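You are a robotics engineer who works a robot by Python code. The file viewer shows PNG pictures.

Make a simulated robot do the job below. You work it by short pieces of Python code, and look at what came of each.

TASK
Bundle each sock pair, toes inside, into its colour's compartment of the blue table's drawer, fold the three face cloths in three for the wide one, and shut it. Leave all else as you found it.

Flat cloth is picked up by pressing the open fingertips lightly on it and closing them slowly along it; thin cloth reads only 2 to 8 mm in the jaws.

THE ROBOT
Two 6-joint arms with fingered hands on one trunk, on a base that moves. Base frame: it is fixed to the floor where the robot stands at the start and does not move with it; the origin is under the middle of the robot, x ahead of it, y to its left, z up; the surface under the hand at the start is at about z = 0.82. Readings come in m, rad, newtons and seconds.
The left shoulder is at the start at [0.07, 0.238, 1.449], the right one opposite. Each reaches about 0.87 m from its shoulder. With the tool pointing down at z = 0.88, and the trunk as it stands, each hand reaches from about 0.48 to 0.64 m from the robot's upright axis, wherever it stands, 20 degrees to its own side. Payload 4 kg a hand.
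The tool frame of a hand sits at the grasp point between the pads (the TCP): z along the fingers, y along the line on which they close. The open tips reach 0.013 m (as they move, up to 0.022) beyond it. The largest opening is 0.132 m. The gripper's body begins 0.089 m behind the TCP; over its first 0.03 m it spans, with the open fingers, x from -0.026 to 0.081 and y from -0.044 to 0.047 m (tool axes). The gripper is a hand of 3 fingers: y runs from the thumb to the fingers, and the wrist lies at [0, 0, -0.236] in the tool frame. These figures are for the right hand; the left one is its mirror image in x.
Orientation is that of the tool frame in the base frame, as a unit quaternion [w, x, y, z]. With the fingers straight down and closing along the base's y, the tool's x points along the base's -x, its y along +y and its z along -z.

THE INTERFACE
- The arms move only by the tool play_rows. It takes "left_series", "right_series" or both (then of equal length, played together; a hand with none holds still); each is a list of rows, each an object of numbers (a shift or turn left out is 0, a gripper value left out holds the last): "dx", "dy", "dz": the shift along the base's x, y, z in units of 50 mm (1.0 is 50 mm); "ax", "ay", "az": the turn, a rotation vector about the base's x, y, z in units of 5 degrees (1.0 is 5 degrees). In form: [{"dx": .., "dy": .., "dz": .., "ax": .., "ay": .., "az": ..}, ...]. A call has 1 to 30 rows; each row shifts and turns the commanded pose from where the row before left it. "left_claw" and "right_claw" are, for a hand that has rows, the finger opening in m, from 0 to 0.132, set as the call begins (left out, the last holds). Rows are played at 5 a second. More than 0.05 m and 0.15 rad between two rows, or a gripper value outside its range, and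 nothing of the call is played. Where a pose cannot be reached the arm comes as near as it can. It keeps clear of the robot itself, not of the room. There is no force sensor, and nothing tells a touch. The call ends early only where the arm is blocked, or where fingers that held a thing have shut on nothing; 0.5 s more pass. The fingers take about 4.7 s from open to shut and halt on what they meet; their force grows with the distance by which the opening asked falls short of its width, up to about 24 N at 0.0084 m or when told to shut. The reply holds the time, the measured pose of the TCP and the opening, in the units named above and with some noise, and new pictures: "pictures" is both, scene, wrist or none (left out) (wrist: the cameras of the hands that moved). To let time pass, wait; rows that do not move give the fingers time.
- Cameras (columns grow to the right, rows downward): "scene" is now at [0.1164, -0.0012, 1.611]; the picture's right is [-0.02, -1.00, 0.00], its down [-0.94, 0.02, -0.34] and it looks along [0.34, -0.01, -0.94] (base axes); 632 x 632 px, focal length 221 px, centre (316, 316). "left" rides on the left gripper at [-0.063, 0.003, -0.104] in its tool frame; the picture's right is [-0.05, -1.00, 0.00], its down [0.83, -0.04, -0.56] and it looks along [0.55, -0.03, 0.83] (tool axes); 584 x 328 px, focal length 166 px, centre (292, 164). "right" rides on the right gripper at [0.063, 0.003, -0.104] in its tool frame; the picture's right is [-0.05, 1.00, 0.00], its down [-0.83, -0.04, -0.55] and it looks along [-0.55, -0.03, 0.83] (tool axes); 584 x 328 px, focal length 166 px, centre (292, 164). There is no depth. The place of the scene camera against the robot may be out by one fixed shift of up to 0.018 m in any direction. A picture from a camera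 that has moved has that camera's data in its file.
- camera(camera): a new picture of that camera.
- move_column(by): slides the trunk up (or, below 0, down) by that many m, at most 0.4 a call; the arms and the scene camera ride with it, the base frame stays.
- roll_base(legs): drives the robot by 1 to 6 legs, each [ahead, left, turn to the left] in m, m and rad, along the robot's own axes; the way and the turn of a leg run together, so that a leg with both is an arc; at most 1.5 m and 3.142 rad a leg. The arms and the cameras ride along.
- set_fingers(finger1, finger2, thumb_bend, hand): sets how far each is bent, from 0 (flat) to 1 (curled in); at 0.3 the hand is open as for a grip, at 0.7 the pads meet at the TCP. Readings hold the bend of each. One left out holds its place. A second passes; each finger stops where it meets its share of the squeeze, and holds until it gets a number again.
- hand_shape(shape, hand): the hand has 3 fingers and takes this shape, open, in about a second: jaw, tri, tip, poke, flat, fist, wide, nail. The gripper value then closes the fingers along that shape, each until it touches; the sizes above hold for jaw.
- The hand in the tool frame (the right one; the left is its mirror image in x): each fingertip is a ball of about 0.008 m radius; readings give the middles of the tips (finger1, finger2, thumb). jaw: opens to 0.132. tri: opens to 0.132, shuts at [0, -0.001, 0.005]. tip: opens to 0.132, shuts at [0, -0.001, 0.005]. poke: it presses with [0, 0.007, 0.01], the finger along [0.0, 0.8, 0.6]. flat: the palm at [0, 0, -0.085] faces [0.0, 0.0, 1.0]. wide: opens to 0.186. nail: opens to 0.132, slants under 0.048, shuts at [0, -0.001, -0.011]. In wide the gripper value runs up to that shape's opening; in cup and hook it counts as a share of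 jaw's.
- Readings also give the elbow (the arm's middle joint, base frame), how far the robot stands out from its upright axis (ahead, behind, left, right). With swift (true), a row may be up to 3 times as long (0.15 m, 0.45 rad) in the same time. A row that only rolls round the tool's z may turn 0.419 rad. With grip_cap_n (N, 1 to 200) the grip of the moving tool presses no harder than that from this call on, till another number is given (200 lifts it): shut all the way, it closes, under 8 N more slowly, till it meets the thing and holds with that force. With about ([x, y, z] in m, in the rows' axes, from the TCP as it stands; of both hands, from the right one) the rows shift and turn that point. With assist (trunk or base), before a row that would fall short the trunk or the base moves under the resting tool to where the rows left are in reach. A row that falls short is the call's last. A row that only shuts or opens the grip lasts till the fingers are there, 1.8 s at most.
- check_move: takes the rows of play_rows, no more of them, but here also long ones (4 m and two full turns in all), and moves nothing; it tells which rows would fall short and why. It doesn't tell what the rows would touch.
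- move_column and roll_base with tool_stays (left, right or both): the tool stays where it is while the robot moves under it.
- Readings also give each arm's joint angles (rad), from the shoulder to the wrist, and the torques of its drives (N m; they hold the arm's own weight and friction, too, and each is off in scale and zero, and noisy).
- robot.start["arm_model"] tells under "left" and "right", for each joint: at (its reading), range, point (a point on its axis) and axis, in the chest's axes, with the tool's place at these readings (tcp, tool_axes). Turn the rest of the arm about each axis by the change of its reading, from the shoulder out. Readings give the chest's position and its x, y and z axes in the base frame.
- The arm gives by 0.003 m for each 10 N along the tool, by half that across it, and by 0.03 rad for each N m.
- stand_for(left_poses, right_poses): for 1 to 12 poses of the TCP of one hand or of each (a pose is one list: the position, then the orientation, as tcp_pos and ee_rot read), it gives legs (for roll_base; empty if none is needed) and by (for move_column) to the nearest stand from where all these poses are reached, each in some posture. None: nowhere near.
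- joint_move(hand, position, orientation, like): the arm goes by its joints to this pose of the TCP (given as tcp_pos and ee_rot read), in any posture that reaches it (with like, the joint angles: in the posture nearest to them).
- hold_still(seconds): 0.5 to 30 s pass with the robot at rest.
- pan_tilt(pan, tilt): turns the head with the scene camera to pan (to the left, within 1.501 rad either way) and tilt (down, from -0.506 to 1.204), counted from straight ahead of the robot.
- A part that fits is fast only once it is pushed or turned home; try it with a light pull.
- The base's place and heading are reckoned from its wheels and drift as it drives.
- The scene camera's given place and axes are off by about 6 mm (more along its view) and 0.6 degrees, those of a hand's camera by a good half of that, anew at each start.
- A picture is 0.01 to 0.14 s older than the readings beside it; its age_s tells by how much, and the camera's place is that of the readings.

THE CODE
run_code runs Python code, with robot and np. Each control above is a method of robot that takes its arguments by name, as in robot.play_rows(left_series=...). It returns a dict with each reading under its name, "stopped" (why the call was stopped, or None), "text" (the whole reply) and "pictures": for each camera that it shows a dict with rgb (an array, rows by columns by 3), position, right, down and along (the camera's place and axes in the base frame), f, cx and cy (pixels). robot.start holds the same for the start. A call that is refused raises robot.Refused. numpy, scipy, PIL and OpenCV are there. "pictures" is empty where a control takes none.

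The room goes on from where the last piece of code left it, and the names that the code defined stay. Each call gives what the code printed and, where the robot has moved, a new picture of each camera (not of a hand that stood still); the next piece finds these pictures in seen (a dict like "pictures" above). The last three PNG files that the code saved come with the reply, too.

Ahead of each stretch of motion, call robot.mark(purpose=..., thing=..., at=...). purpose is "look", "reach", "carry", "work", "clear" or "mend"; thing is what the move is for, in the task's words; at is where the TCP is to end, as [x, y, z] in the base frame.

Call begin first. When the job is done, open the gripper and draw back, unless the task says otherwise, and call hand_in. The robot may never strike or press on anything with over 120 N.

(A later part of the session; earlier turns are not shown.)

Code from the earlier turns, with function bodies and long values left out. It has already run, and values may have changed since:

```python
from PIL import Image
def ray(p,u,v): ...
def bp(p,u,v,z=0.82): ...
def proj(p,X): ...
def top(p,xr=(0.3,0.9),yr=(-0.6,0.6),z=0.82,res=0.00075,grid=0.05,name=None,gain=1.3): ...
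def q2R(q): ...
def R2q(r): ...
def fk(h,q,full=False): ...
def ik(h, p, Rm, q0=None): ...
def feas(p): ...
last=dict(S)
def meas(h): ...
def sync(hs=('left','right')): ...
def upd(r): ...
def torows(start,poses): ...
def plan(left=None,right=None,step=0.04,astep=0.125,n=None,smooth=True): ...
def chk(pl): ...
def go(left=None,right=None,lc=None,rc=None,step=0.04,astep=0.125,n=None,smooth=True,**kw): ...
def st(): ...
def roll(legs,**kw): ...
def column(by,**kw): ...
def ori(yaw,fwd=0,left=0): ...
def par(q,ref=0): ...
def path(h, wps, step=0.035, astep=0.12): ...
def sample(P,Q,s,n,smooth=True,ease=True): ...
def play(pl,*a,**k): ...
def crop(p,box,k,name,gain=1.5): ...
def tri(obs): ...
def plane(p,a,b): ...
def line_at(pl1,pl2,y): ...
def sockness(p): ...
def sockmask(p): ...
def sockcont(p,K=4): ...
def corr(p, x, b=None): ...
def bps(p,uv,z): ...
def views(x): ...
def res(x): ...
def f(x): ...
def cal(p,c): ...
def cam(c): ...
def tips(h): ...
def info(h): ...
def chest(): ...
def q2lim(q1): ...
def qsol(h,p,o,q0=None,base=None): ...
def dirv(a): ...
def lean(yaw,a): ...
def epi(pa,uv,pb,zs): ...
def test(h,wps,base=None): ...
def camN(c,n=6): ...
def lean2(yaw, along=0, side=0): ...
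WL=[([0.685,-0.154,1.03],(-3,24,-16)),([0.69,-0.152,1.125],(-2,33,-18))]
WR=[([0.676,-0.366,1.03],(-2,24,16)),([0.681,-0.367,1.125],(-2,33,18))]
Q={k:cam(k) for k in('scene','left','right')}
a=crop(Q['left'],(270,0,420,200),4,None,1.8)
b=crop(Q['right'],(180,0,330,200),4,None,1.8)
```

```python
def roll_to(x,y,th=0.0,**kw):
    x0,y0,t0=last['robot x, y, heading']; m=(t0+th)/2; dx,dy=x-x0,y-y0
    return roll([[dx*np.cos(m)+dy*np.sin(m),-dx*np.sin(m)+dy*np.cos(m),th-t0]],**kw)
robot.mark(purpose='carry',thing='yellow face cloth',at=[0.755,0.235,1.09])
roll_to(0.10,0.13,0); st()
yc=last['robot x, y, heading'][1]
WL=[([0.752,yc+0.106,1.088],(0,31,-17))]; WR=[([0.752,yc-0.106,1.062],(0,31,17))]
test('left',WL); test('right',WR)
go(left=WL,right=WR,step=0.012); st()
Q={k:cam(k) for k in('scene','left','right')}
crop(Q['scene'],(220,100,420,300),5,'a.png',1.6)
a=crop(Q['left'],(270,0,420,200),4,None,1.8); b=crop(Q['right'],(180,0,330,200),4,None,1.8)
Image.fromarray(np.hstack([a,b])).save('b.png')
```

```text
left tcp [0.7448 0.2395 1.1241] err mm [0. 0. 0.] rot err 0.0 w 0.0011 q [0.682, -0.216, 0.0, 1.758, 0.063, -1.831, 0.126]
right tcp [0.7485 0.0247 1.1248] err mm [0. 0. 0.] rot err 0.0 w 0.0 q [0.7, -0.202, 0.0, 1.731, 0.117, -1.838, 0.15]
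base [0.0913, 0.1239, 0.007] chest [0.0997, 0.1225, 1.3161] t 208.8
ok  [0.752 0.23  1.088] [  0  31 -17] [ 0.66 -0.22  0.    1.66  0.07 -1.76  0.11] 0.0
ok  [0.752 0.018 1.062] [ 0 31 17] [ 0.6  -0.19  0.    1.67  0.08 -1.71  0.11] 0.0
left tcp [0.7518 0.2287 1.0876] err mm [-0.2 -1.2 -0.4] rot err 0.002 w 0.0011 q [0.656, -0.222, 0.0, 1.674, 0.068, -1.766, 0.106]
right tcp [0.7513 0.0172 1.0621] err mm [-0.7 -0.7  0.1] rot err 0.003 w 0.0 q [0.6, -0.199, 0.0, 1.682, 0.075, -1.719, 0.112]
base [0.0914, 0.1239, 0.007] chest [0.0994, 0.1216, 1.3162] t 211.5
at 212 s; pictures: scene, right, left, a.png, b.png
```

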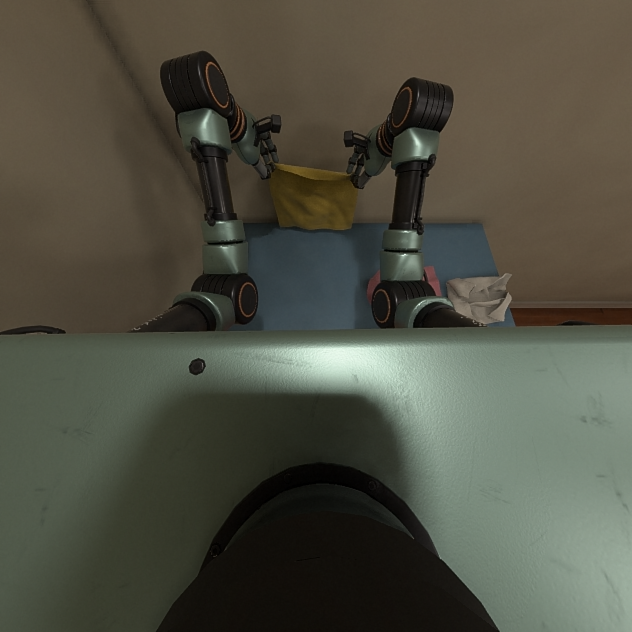

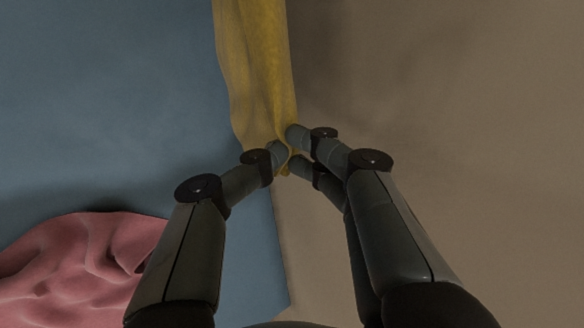

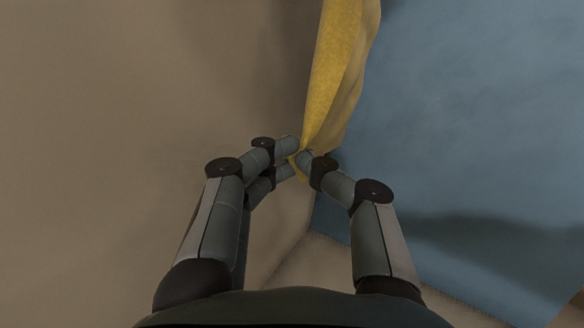

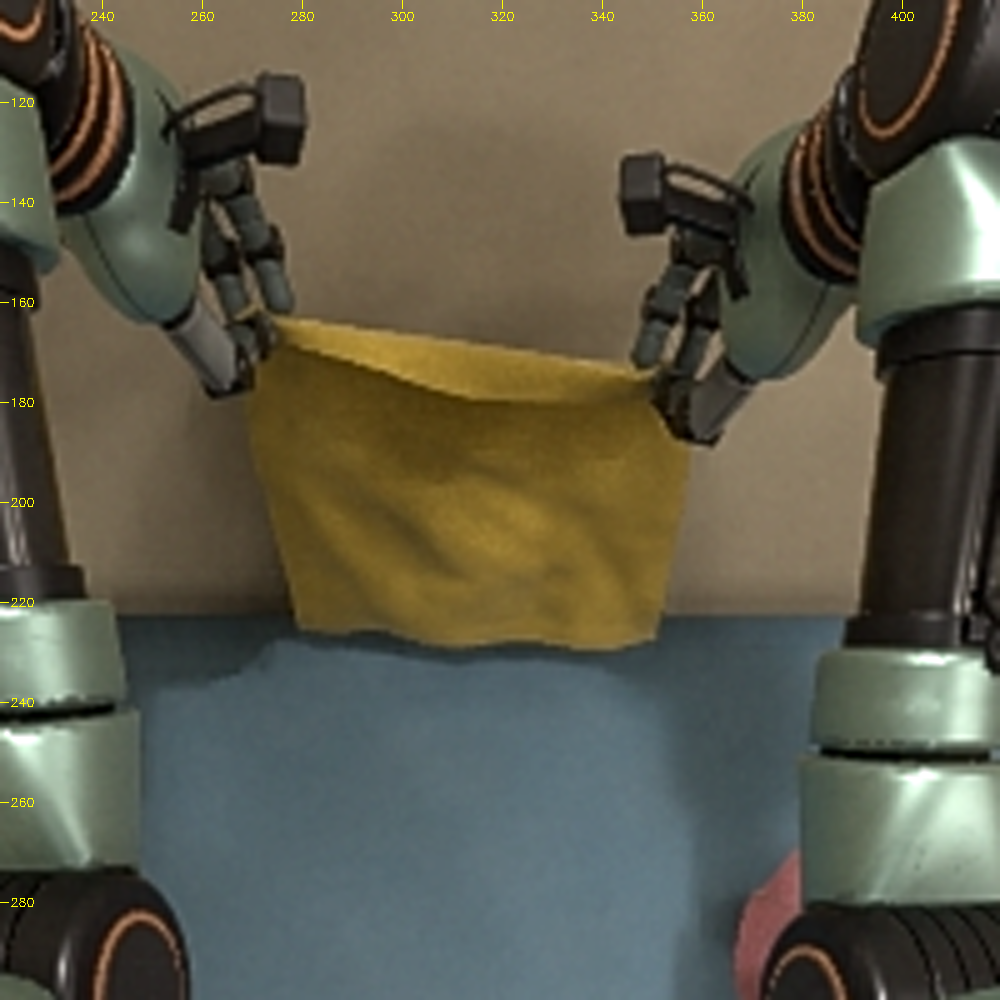

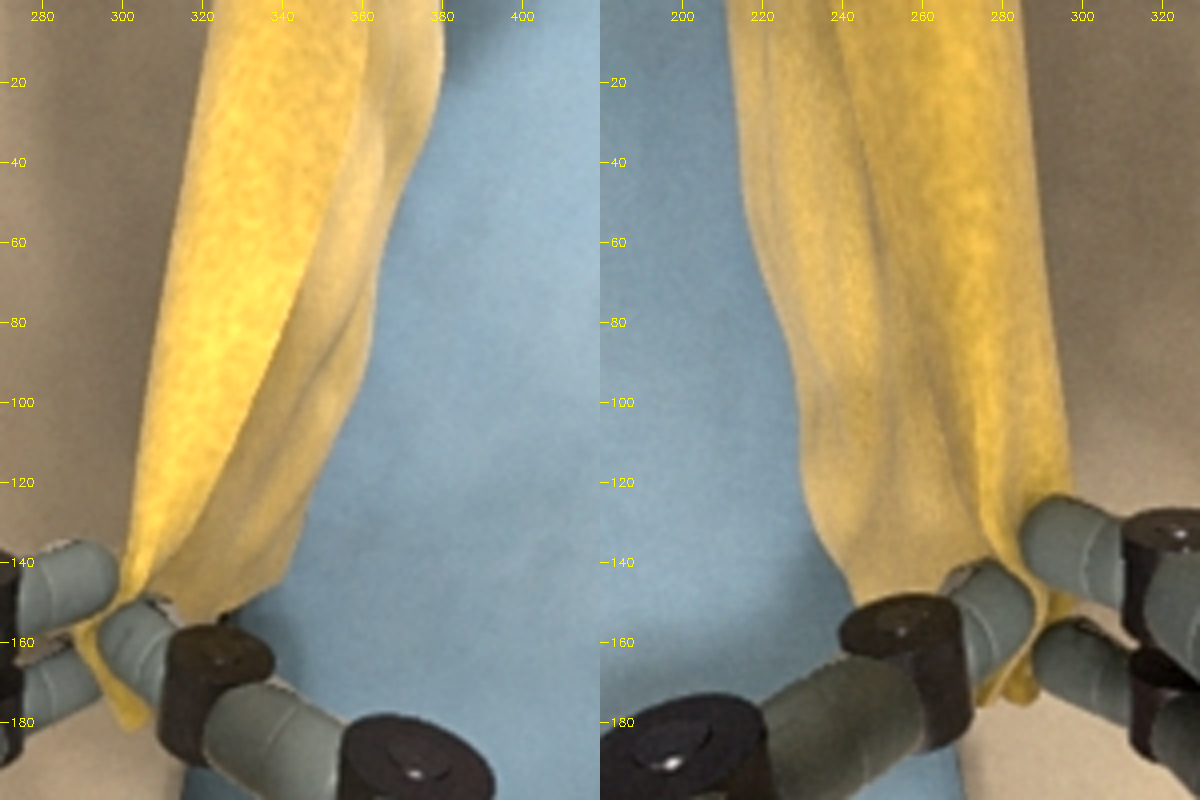

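```python
yl,yr=yc+0.106,yc-0.106
WL=[([0.72,yl,1.053],(0,29,-18)),([0.62,yl,0.972],(0,20,-22)),([0.508,yl,0.905],(0,10,-25))]
WR=[([0.723,yr,1.027],(0,29,18)),([0.628,yr,0.947],(0,20,22)),([0.52,yr,0.882],(0,10,25))]
test('left',WL); test('right',WR)
robot.mark(purpose='work',thing='yellow face cloth',at=[0.602,yl,0.845])
go(left=WL,right=WR,step=0.02); st()
Q={k:cam(k) for k in('scene','left','right')}
top(Q['scene'],xr=(0.42,0.84),yr=(-0.15,0.4),z=0.825,res=0.0005,name='a.png',gain=1.6);
```

```text
ok  [0.72  0.23  1.053] [  0  29 -18] [ 0.54 -0.22  0.    1.75  0.08 -1.77  0.09] 0.0
NO  [0.62  0.23  0.972] [  0  20 -22] [ 0.24 -0.21  0.    1.96  0.18 -1.84  0.08] 0.0
NO  [0.508 0.23  0.905] [  0  10 -25] [-0.06 -0.18  0.    2.11  0.27 -1.87  0.07] 0.0
ok  [0.723 0.018 1.027] [ 0 29 18] [ 0.49 -0.2   0.    1.74  0.1  -1.7   0.1 ] 0.0
NO  [0.628 0.018 0.947] [ 0 20 22] [ 0.21 -0.17  0.    1.91  0.2  -1.75  0.09] 0.0
ok  [0.52  0.018 0.882] [ 0 10 25] [-0.06 -0.15  0.    2.03  0.29 -1.78  0.08] 0.0
CHECK: left hand would fall short: row 6, 7, 8, 9, 10, 11, 12, 13, 14, 15, 16, 17 (row 6: the arm would meet the robot's body; short by 0.006 m and 0.0 rad; another posture of the arm reaches the last pose; with assist the robot looks for a place from which the rows are in reach) | right hand would fall short: row 6, 7, 8, 9, 10, 11, 12, 13, 14, 15, 16, 17 (row 6: the arm would meet the robot's body; short by 0.018 m and 0.017 rad; another posture of the arm reaches the last pose; with assist the robot looks for a place from which the rows are in reach)
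Traceback (most recent call last):
  File "code79", line 7, in <module>
    go(left=WL,right=WR,step=0.02); st()
    ~~^^^^^^^^^^^^^^^^^^^^^^^^^^^^
  File "code7", line 82, in go
    return play(plan(left,right,step,astep,n,smooth),lc,rc,**kw)
  File "code9", line 36, in play
    r=_play(pl,*a,**k)
  File "code7", line 68, in play
    if check and not chk(pl): raise RuntimeError('not in reach')
                              ^^^^^^^^^^^^^^^^^^^^^^^^^^^^^^^^^^
RuntimeError: not in reach
at 212 s; pictures: scene
```

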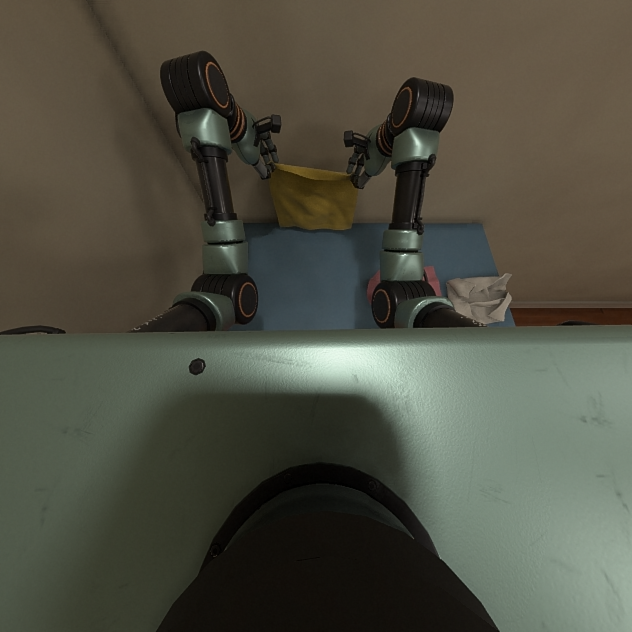

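```python
def auto(h,p,yaw=0,fwd=0,mn=0,base=None,mg=0.03):
    s=-1 if h=='left' else 1
    q=np.array(last[h+'_joint angles']); q[1]=0
    for l in np.arange(mn,50,1.0):
        ok,qq,e=qsol(h,p,(yaw,fwd,s*l),q,base)
        if qq[1]>q2lim(qq[0])+mg: return (np.array(p,float),(yaw,fwd,s*l))
    raise RuntimeError('no lean')
WL=[auto('left',p,0,f) for p,f in[([0.72,yl,1.053],27),([0.67,yl,1.012],23),([0.62,yl,0.972],18),([0.508,yl,0.905],10)]]
WR=[auto('right',p,0,f) for p,f in[([0.723,yr,1.027],27),([0.675,yr,0.987],23),([0.628,yr,0.947],18),([0.52,yr,0.882],10)]]
test('left',WL); test('right',WR)
go(left=WL,right=WR,step=0.02); st()
Q={k:cam(k) for k in('scene','left','right')}
top(Q['scene'],xr=(0.42,0.84),yr=(-0.15,0.4),z=0.825,res=0.0005,name='a.png',gain=1.6);
```

```text
ok  [0.72  0.23  1.053] [  0.  27. -19.] [ 0.56 -0.2   0.    1.72  0.13 -1.8   0.11] 0.0
ok  [0.67  0.23  1.012] [  0.  23. -25.] [ 0.4  -0.14  0.    1.84  0.3  -1.81  0.15] 0.0
ok  [0.62  0.23  0.972] [  0.  18. -27.] [ 0.26 -0.12  0.    1.92  0.36 -1.83  0.16] 0.0
ok  [0.508 0.23  0.905] [  0.  10. -28.] [-0.06 -0.12  0.    2.1   0.38 -1.84  0.11] 0.0
ok  [0.723 0.018 1.027] [ 0. 27. 18.] [ 0.52 -0.19  0.    1.71  0.11 -1.74  0.11] 0.0
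ok  [0.675 0.018 0.987] [ 0. 23. 23.] [ 0.37 -0.14  0.    1.81  0.25 -1.75  0.13] 0.0
ok  [0.628 0.018 0.947] [ 0. 18. 25.] [ 0.24 -0.12  0.    1.88  0.31 -1.77  0.13] 0.0
ok  [0.52  0.018 0.882] [ 0. 10. 27.] [-0.06 -0.11  0.    2.03  0.37 -1.77  0.1 ] 0.0
left tcp [0.5078 0.2287 0.9058] err mm [-0.2 -1.2  0.8] rot err 0.005 w 0.0011 q [-0.07, -0.129, 0.0, 2.108, 0.377, -1.843, 0.112]
right tcp [0.5196 0.0175 0.8821] err mm [-0.4 -0.4  0.1] rot err 0.006 w 0.0 q [-0.066, -0.113, 0.0, 2.033, 0.361, -1.773, 0.105]
base [0.0914, 0.1239, 0.007] chest [0.0972, 0.1216, 1.3162] t 216.1
at 216 s; pictures: scene, right, left, a.png
```

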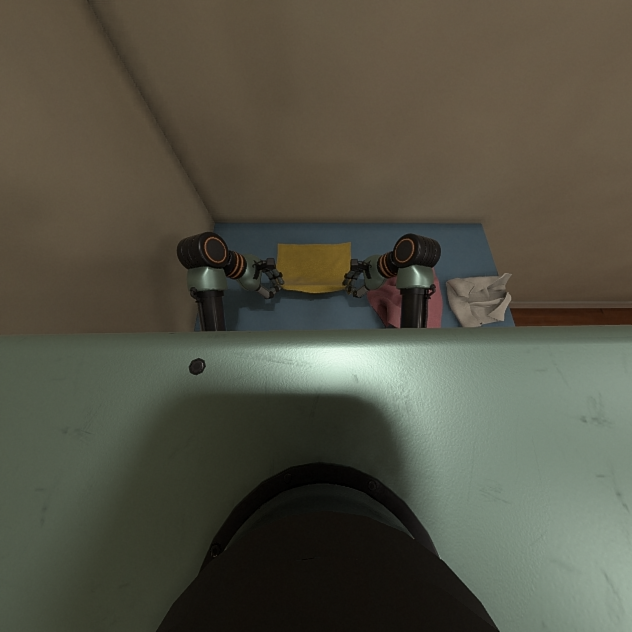

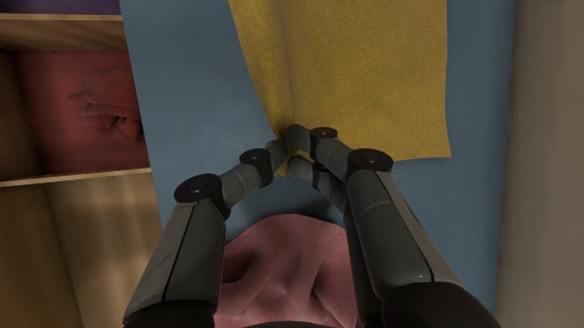

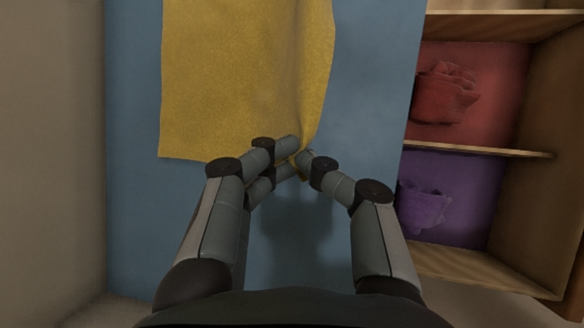

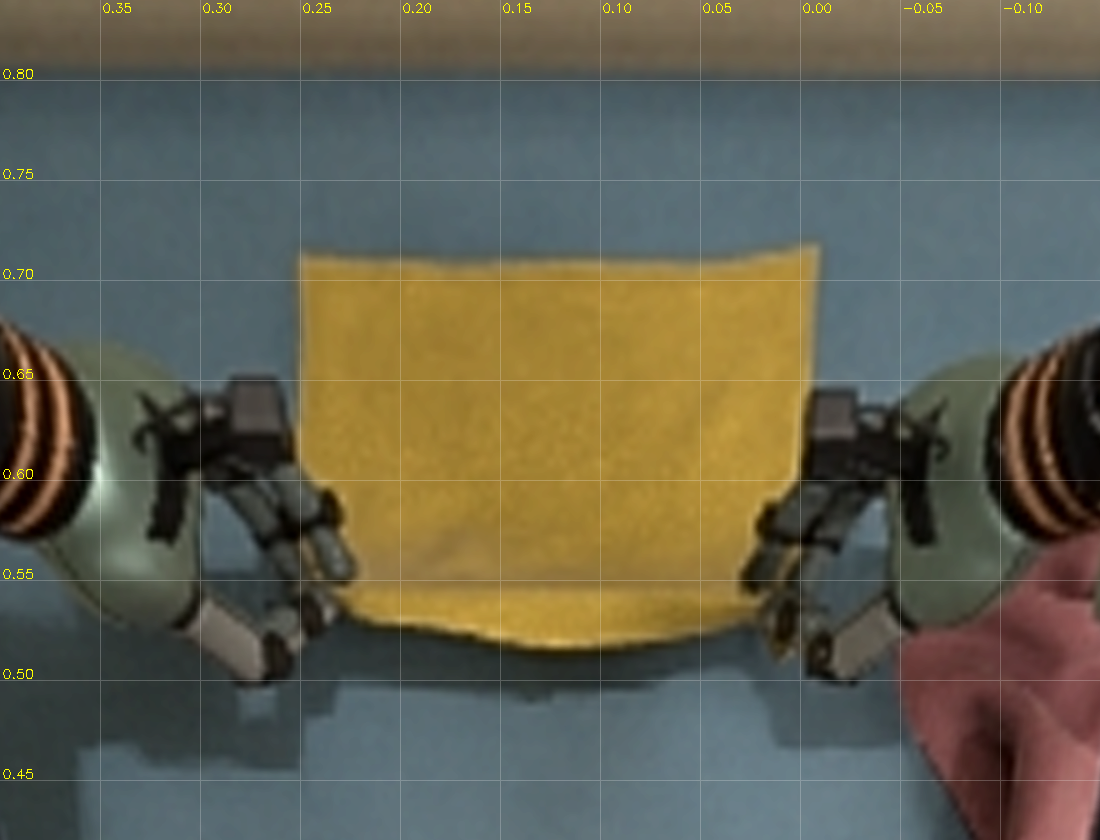

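```python
WL=[auto('left',p,0,f) for p,f in[([0.545,yl,0.90],4),([0.583,yl,0.885],-5),([0.603,yl,0.862],-14),([0.60,yl,0.848],-18)]]
WR=[auto('right',p,0,f) for p,f in[([0.545,yr,0.878],4),([0.568,yr,0.868],-5),([0.581,yr,0.856],-12),([0.578,yr,0.848],-16)]]
test('left',WL); test('right',WR)
go(left=WL,right=WR,step=0.012,astep=0.07); info('left'); info('right')
Q={k:cam(k) for k in('scene','left','right')}
top(Q['scene'],xr=(0.42,0.84),yr=(-0.15,0.4),z=0.827,res=0.0005,name='a.png',gain=1.6);
```

```text
ok  [0.545 0.23  0.9  ] [  0.   4. -26.] [ 0.12 -0.12  0.    1.89  0.36 -1.92  0.14] 0.0
ok  [0.583 0.23  0.885] [  0.  -5. -21.] [ 0.34 -0.14  0.    1.57  0.26 -1.98  0.14] 0.0
ok  [0.603 0.23  0.862] [  0. -14. -12.] [ 0.52 -0.19  0.    1.22  0.07 -1.98  0.13] 0.0
ok  [0.6   0.23  0.848] [  0. -18.  -8.] [ 0.57 -0.21  0.    1.08  0.   -1.96  0.13] 0.0
ok  [0.545 0.018 0.878] [ 0.  4. 25.] [ 0.09 -0.11  0.    1.86  0.33 -1.86  0.13] 0.0
ok  [0.568 0.018 0.868] [ 0. -5. 22.] [ 0.27 -0.12  0.    1.61  0.29 -1.94  0.14] 0.0
ok  [0.581 0.018 0.856] [  0. -12.  17.] [ 0.4  -0.15  0.    1.4   0.19 -1.98  0.14] 0.0
ok  [0.578 0.018 0.848] [  0. -16.  15.] [ 0.44 -0.16  0.    1.3   0.16 -2.    0.14] 0.0
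left cmd z 0.8480 err mm [-0.4 -1.1  0.6] w 0.0011 tq [12.53, -1.19, -0.54, 5.93, -0.43, -0.22, 0.03] tipz [0.846  0.8406 0.8483] bend [0.72, 0.71, 0.69]
right cmd z 0.8480 err mm [-0.5 -0.1  0.6] w 0.0 tq [11.89, -1.31, 0.12, 5.94, -0.48, -0.24, -0.07] tipz [0.8459 0.8406 0.8474] bend [0.71, 0.72, 0.7]
at 219 s; pictures: scene, right, left, a.png
```

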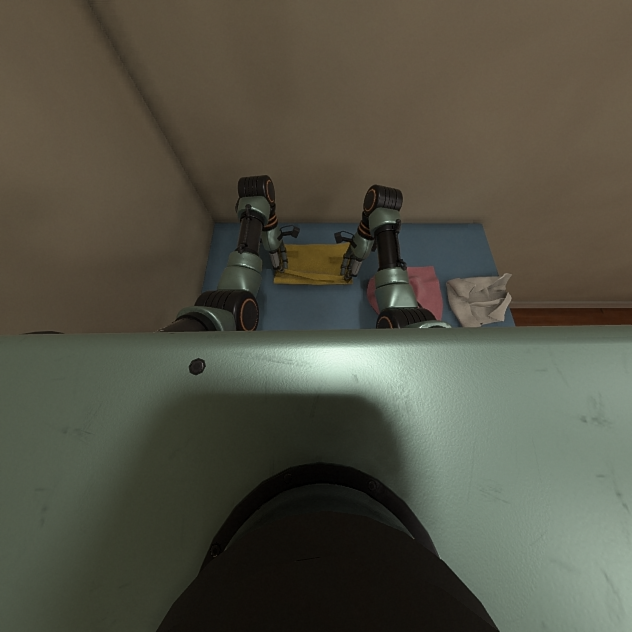

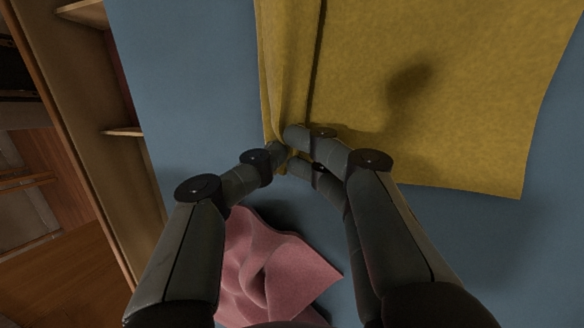

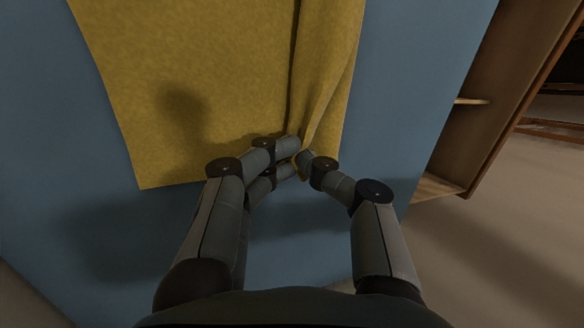

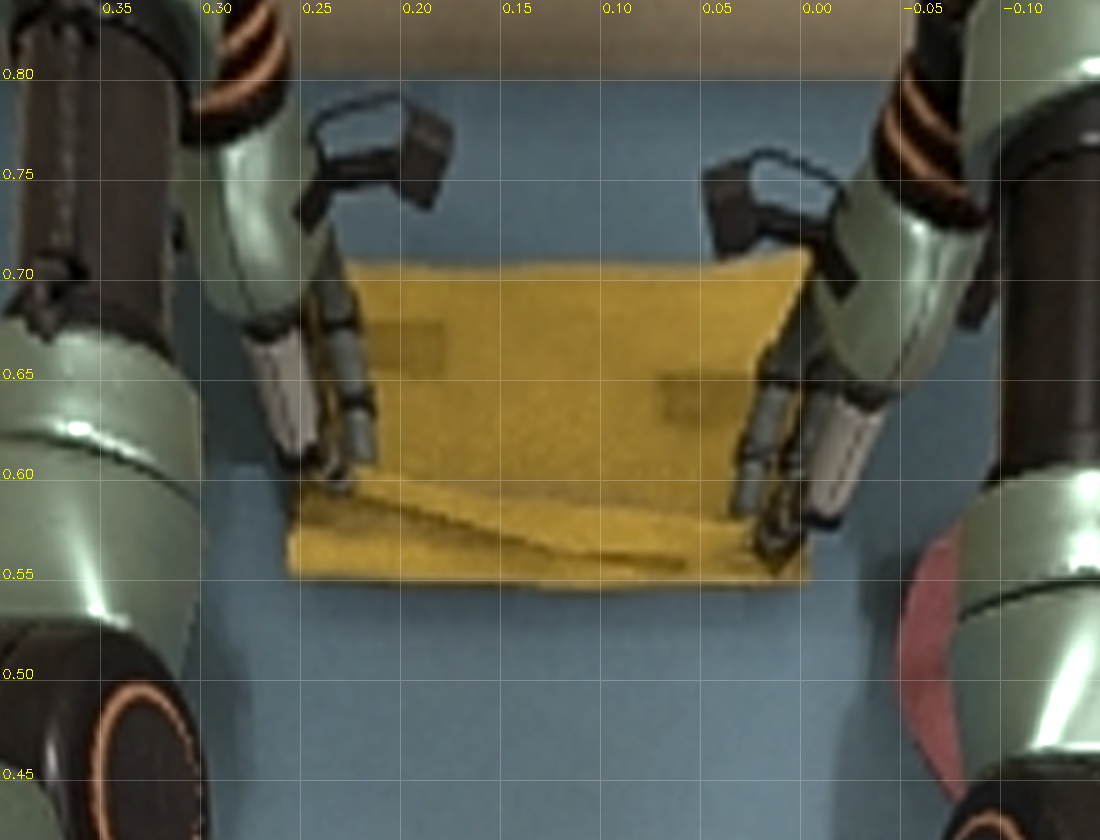

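```python
WL=[auto('left',p,0,f) for p,f in[([0.59,yl,0.856],-14),([0.581,yl,0.85],-14)]]
WR=[auto('right',p,0,f) for p,f in[([0.57,yr,0.856],-11),([0.562,yr,0.85],-11)]]
test('left',WL); test('right',WR)
go(left=WL,right=WR,n=4)
Q={k:cam(k) for k in('scene',)}
top(Q['scene'],xr=(0.48,0.76),yr=(-0.08,0.32),z=0.827,res=0.0005,name='a.png',gain=1.6);
WL=[auto('left',p,0,f) for p,f in[([0.595,yl,0.851],-8),([0.64,yl,0.852],0)]]
WR=[auto('right',p,0,f) for p,f in[([0.578,yr,0.851],-6),([0.635,yr,0.852],0)]]
test('left',WL); test('right',WR)
go(left=WL,right=WR,lc=0.036,rc=0.036,n=10); info('left'); info('right')
Q={k:cam(k) for k in('scene','left','right')}
top(Q['scene'],xr=(0.48,0.76),yr=(-0.08,0.32),z=0.827,res=0.0005,name='b.png',gain=1.6);
```

```text
ok  [0.59  0.23  0.856] [  0. -14. -15.] [ 0.46 -0.17  0.    1.29  0.14 -1.98  0.13] 0.0
ok  [0.581 0.23  0.85 ] [  0. -14. -17.] [ 0.43 -0.16  0.    1.32  0.18 -1.98  0.13] 0.0
ok  [0.57  0.018 0.856] [  0. -11.  19.] [ 0.34 -0.14  0.    1.48  0.23 -1.98  0.14] 0.0
ok  [0.562 0.018 0.85 ] [  0. -11.  20.] [ 0.31 -0.13  0.    1.5   0.26 -1.97  0.14] 0.0
ok  [0.595 0.23  0.851] [  0.  -8. -18.] [ 0.4  -0.15  0.    1.38  0.19 -1.9   0.11] 0.0
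ok  [0.64  0.23  0.852] [  0.   0. -17.] [ 0.44 -0.16  0.    1.33  0.16 -1.76  0.09] 0.0
ok  [0.578 0.018 0.851] [ 0. -6. 21.] [ 0.3  -0.12  0.    1.52  0.27 -1.9   0.13] 0.0
ok  [0.635 0.018 0.852] [ 0.  0. 16.] [ 0.41 -0.15  0.    1.38  0.14 -1.77  0.1 ] 0.0
left cmd z 0.8520 err mm [ 0.1 -0.6  0.2] w 0.0372 tq [12.02, -1.98, -0.68, 6.45, 0.41, 0.12, 0.09] tipz [0.8507 0.8431 0.8492] bend [0.59, 0.59, 0.59]
right cmd z 0.8520 err mm [-0.4 -0.4  0.4] w 0.0372 tq [12.0, -2.19, 0.13, 6.36, 0.27, 0.14, -0.05] tipz [0.8505 0.8441 0.8484] bend [0.59, 0.59, 0.59]
at 223 s; pictures: scene, right, left, a.png, b.png
```

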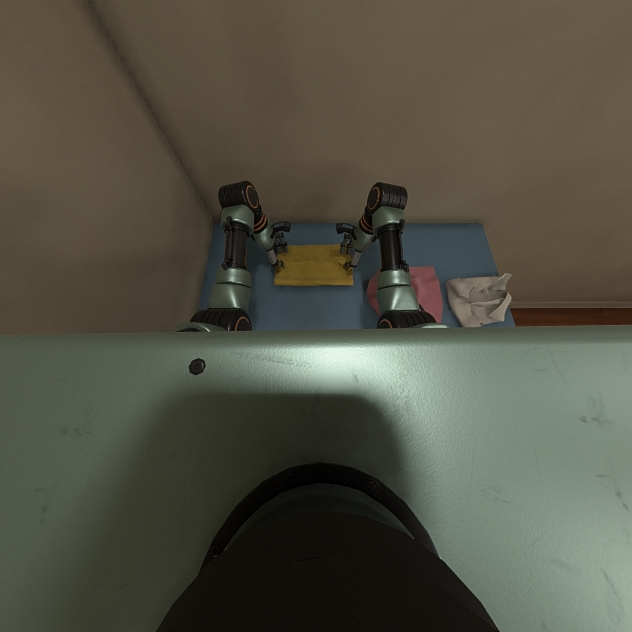

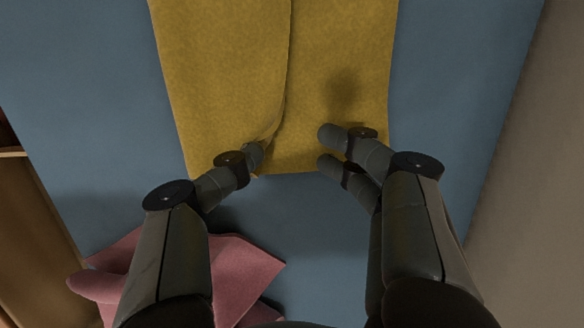

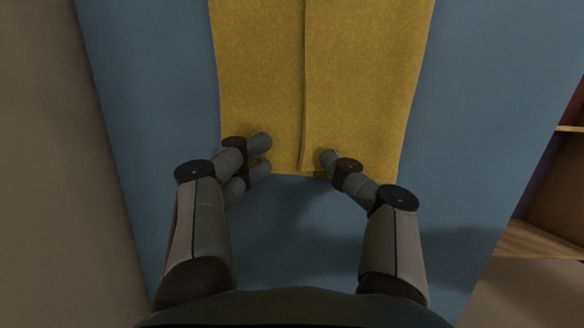

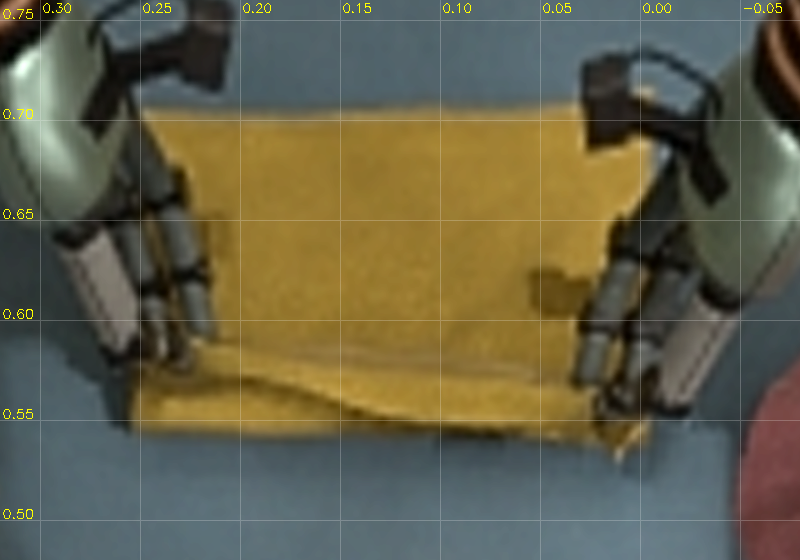

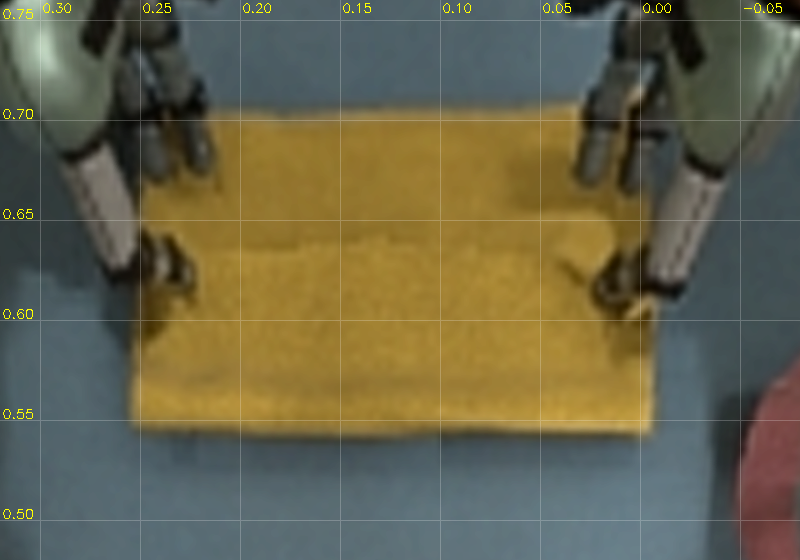

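```python
a=crop(Q['left'],(200,90,420,210),4,None,1.7); b=crop(Q['right'],(170,90,390,210),4,None,1.7)
Image.fromarray(np.vstack([a,b])).save('a.png')
a=top(Q['left'],xr=(0.52,0.73),yr=(0.12,0.28),z=0.826,res=0.0003,gain=1.6,grid=0.02); b=top(Q['right'],xr=(0.52,0.73),yr=(-0.04,0.12),z=0.826,res=0.0003,gain=1.6,grid=0.02)
Image.fromarray(np.hstack([a,b])).save('b.png'); print(tips('left').round(3),tips('right').round(3))
```

```text
[[0.666 0.216 0.851]
 [0.666 0.24  0.843]
 [0.613 0.229 0.849]] [[0.661 0.031 0.851]
 [0.661 0.008 0.844]
 [0.608 0.019 0.848]]
at 223 s; pictures: a.png, b.png
```

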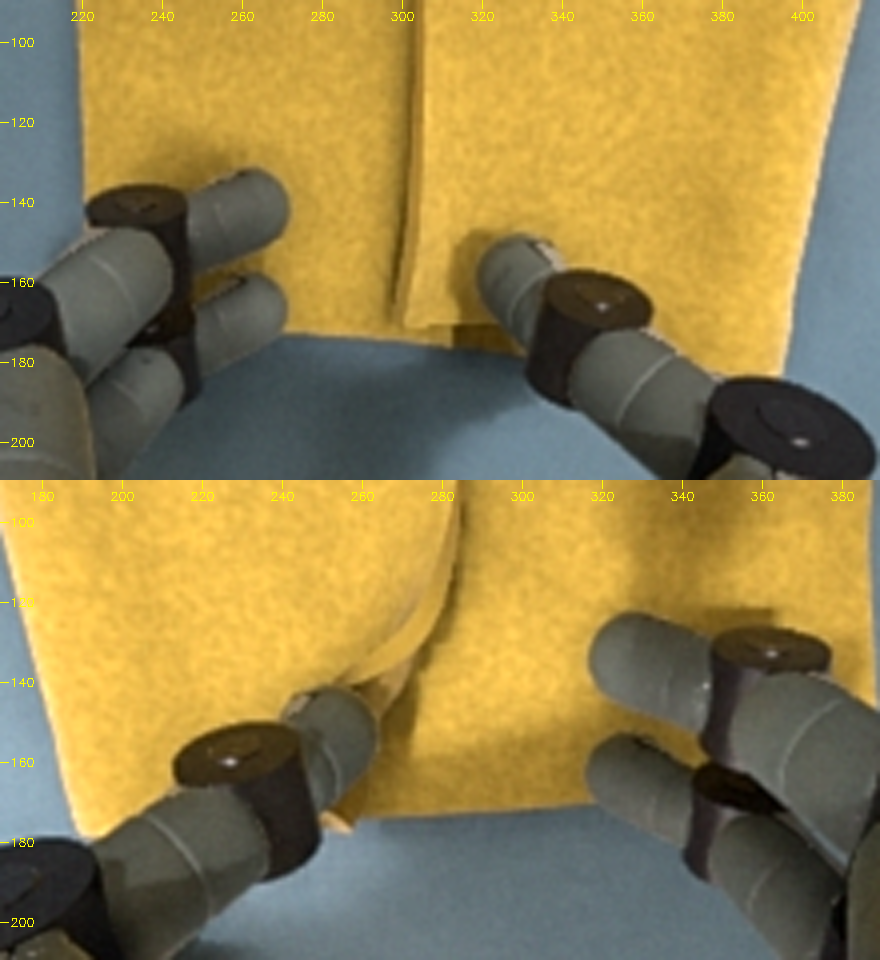

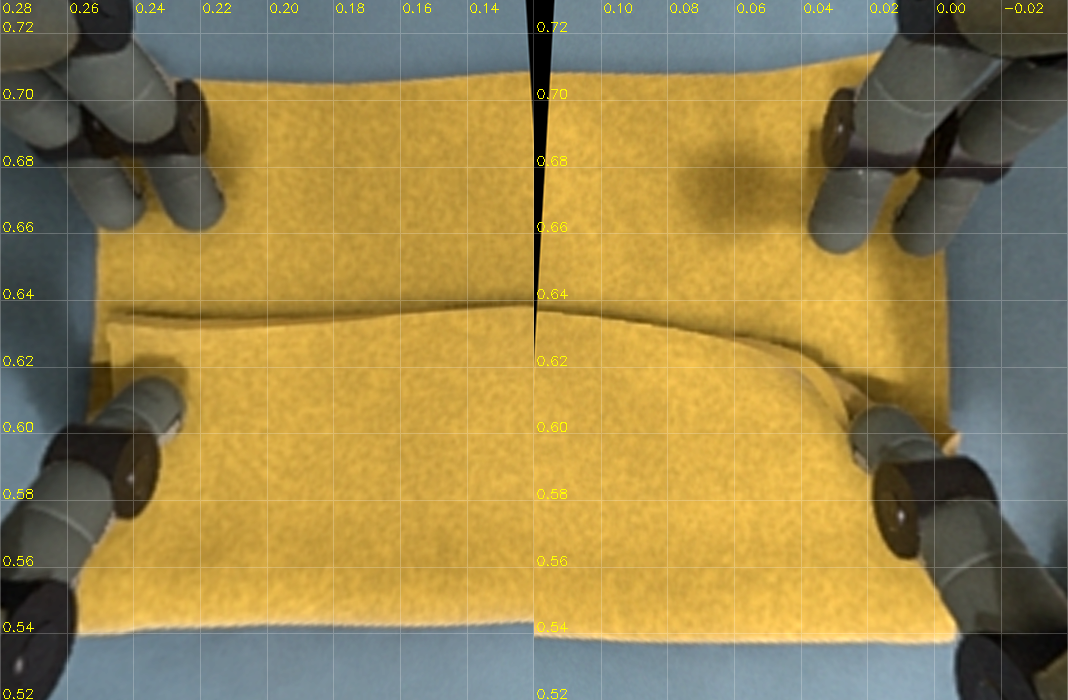

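```python
WR=[auto('right',p,0,0) for p in([0.672,yr-0.002,0.851],[0.675,yr,0.872],[0.632,yr+0.006,0.862])]
go(right=WR,step=0.013); info('right')
Q={k:cam(k) for k in('scene','right')}
b=top(Q['right'],xr=(0.52,0.73),yr=(-0.04,0.14),z=0.826,res=0.0003,gain=1.6,grid=0.02,name='a.png')
```

```text
right cmd z 0.8620 err mm [-0.9 -1.   0.5] w 0.0372 tq [12.7, -2.02, 0.09, 5.94, 0.36, 0.05, -0.04] tipz [0.8611 0.8538 0.8586] bend [0.59, 0.59, 0.59]
at 225 s; pictures: scene, right, a.png
```

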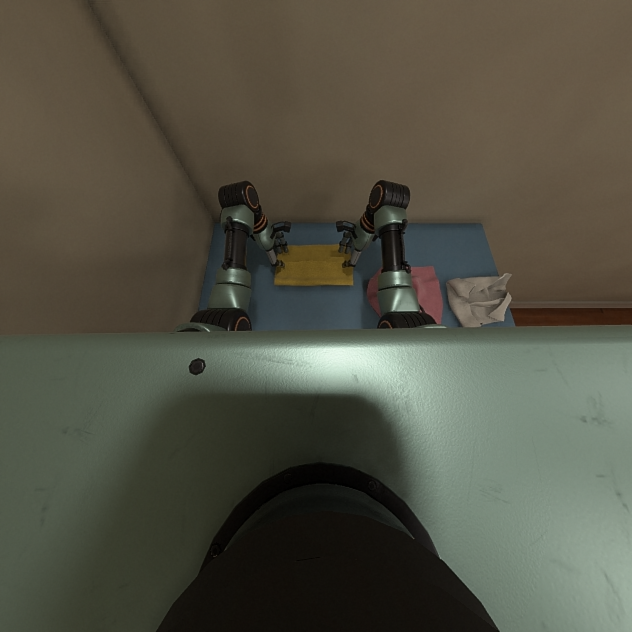

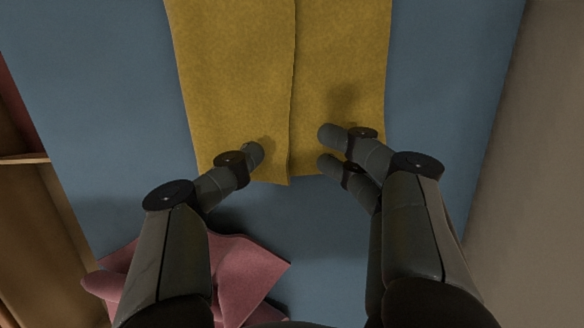

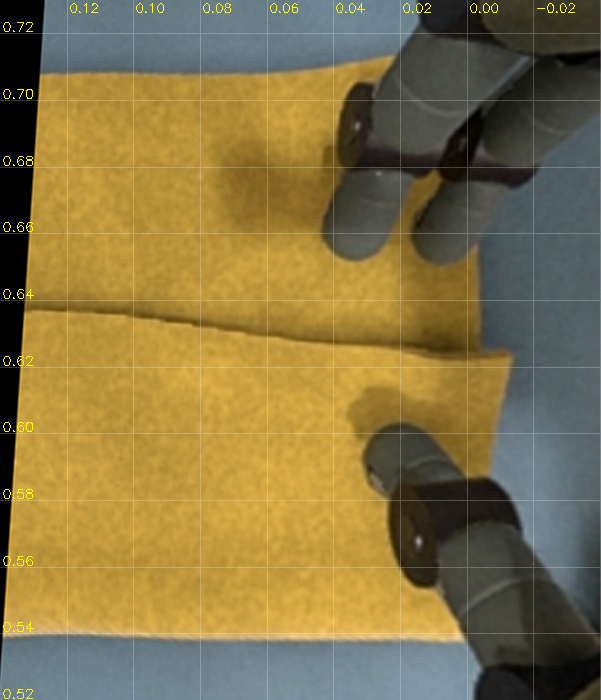

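```python
pL,oL=auto('left',[0.64,yl-0.006,0.838],0,0.5); pR,oR=auto('right',[0.632,yr+0.008,0.838],0,0.5)
print(oL,oR)
go(left=[(pL,oL)],right=[(pR,oR)],n=4); info('left'); info('right')
go(left=[(pL-[0.013,0,0],None)],right=[(pR-[0.007,0,0],None)],lc=0.063,rc=0.051,n=5); info('left'); info('right')
Q={k:cam(k) for k in('scene','left','right')}
a=top(Q['left'],xr=(0.50,0.73),yr=(0.12,0.28),z=0.826,res=0.0003,gain=1.6,grid=0.02); b=top(Q['right'],xr=(0.50,0.73),yr=(-0.04,0.12),z=0.826,res=0.0003,gain=1.6,grid=0.02)
Image.fromarray(np.hstack([a,b])).save('b.png'); top(Q['scene'],xr=(0.48,0.76),yr=(-0.08,0.32),z=0.827,res=0.0005,name='a.png',gain=1.6);
```

```text
(0, 0.5, np.float64(-18.0)) (0, 0.5, np.float64(18.0))
left cmd z 0.8380 err mm [ 0.  -0.9  1.6] w 0.0372 tq [11.34, -1.86, -0.62, 5.05, 0.3, 0.07, 0.02] tipz [0.8386 0.8306 0.8364] bend [0.59, 0.59, 0.59]
right cmd z 0.8380 err mm [-0.5 -0.6  1.7] w 0.0376 tq [11.1, -2.43, 0.02, 5.31, 0.18, 0.16, -0.06] tipz [0.8385 0.8312 0.8356] bend [0.59, 0.59, 0.59]
left cmd z 0.8380 err mm [-0.2 -1.4  0.8] w 0.0323 tq [10.74, -2.27, -0.33, 5.62, 0.31, -0.12, 0.06] tipz [0.8395 0.8314 0.8355] bend [0.64, 0.62, 0.6]
right cmd z 0.8380 err mm [-0.3 -0.9  1.3] w 0.0376 tq [10.34, -2.04, 0.09, 5.74, 0.22, -0.07, -0.02] tipz [0.8397 0.8311 0.8362] bend [0.61, 0.6, 0.58]
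at 228 s; pictures: scene, right, left, b.png, a.png
```

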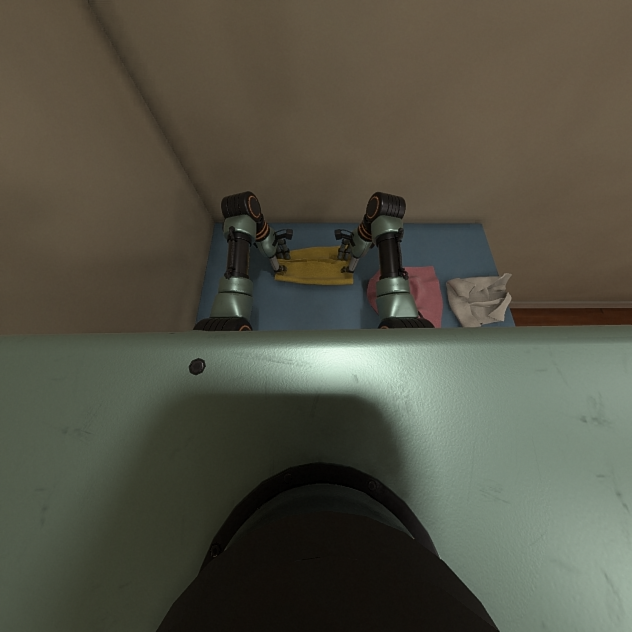

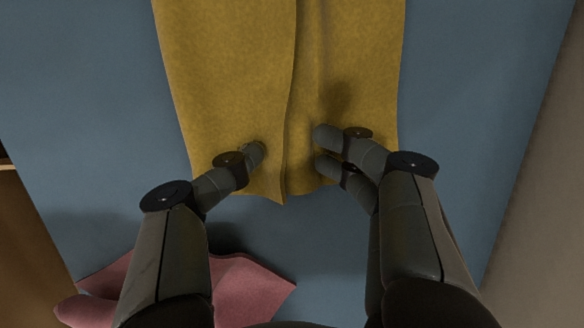

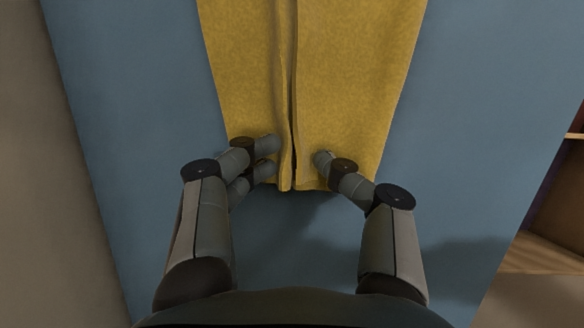

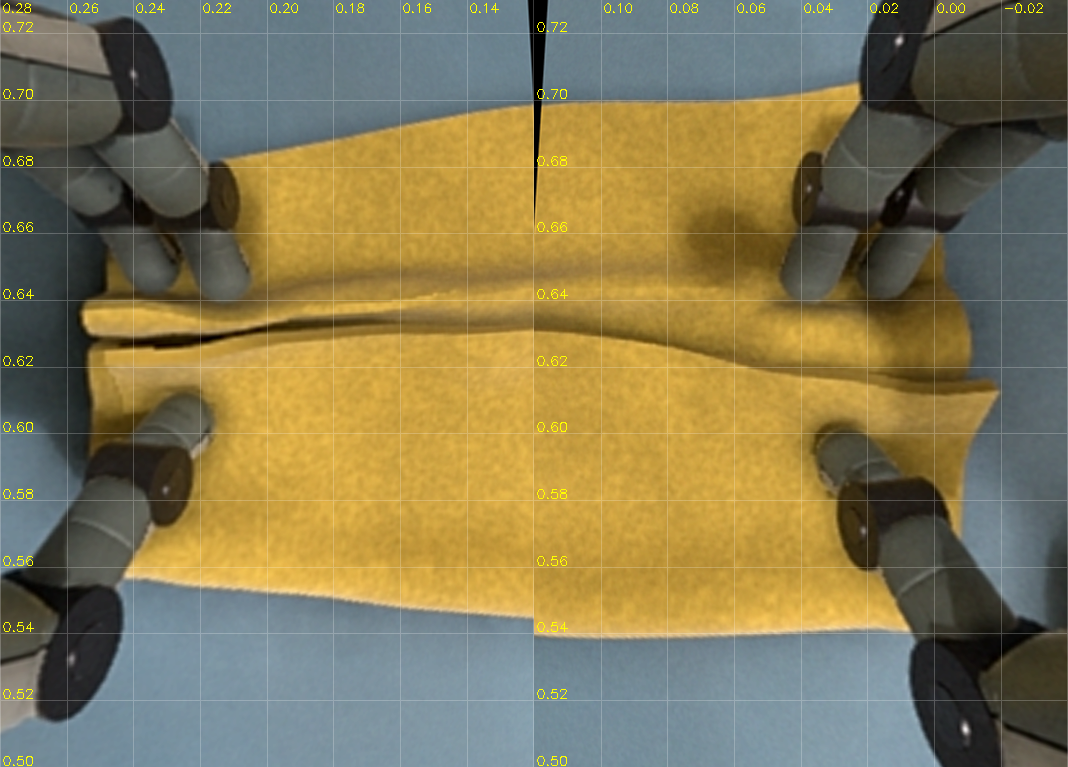

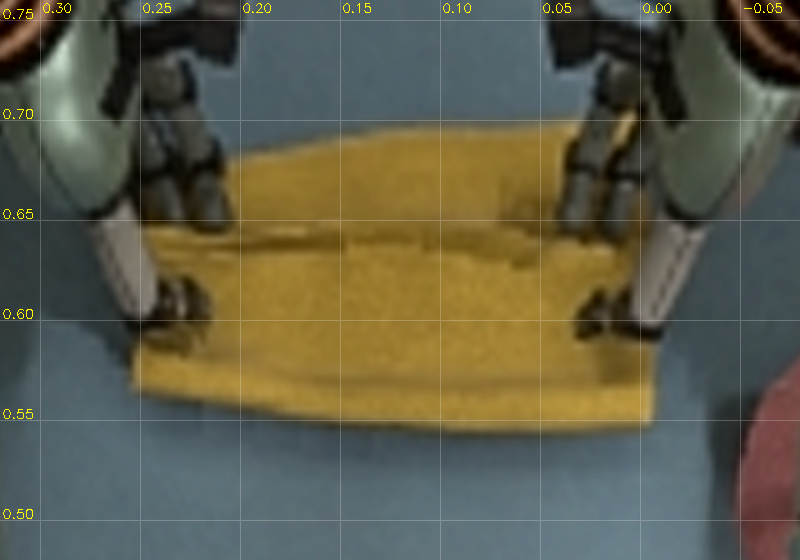

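```python
robot.mark(purpose='reach',thing='yellow face cloth far corners',at=[0.675,yl,0.87])
WL=[auto('left',[0.628,yl-0.004,0.862],0,0),auto('left',[0.665,yl,0.875],0,0)]
WR=[auto('right',[0.627,yr+0.006,0.862],0,0),auto('right',[0.68,yr,0.875],0,0)]
print(WL,WR)
go(left=WL,right=WR,lc=0.036,rc=0.036,step=0.014); info('left'); info('right')
Q={k:cam(k) for k in('scene','left','right')}
def duo(Q,xr=(0.50,0.75),yc=0.12,z=0.826,name='b.png',w=0.17):
    a=top(Q['left'],xr=xr,yr=(yc,yc+w),z=z,res=0.0003,gain=1.6,grid=0.02); b=top(Q['right'],xr=xr,yr=(yc-w,yc),z=z,res=0.0003,gain=1.6,grid=0.02)
    Image.fromarray(np.hstack([a,b])).save(name)
duo(Q); top(Q['scene'],xr=(0.48,0.76),yr=(-0.08,0.32),z=0.827,res=0.0005,name='a.png',gain=1.6);
```

```text
[(array([0.628 , 0.2259, 0.862 ]), (0, 0, np.float64(-20.0))), (array([0.665 , 0.2299, 0.875 ]), (0, 0, np.float64(-11.0)))] [(array([0.627 , 0.0239, 0.862 ]), (0, 0, np.float64(19.0))), (array([0.68  , 0.0179, 0.875 ]), (0, 0, np.float64(7.0)))]
left cmd z 0.8750 err mm [ 0.5 -1.3  0.8] w 0.0353 tq [12.5, -3.39, -0.58, 6.27, 0.12, 0.01, 0.05] tipz [0.8725 0.8689 0.8711] bend [0.59, 0.59, 0.59]
right cmd z 0.8750 err mm [-0.3 -1.1  0.7] w 0.0346 tq [14.7, -3.17, 0.09, 5.99, 0.03, 0.19, -0.05] tipz [0.8728 0.8694 0.8708] bend [0.59, 0.59, 0.6]
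at 230 s; pictures: scene, right, left, b.png, a.png
```

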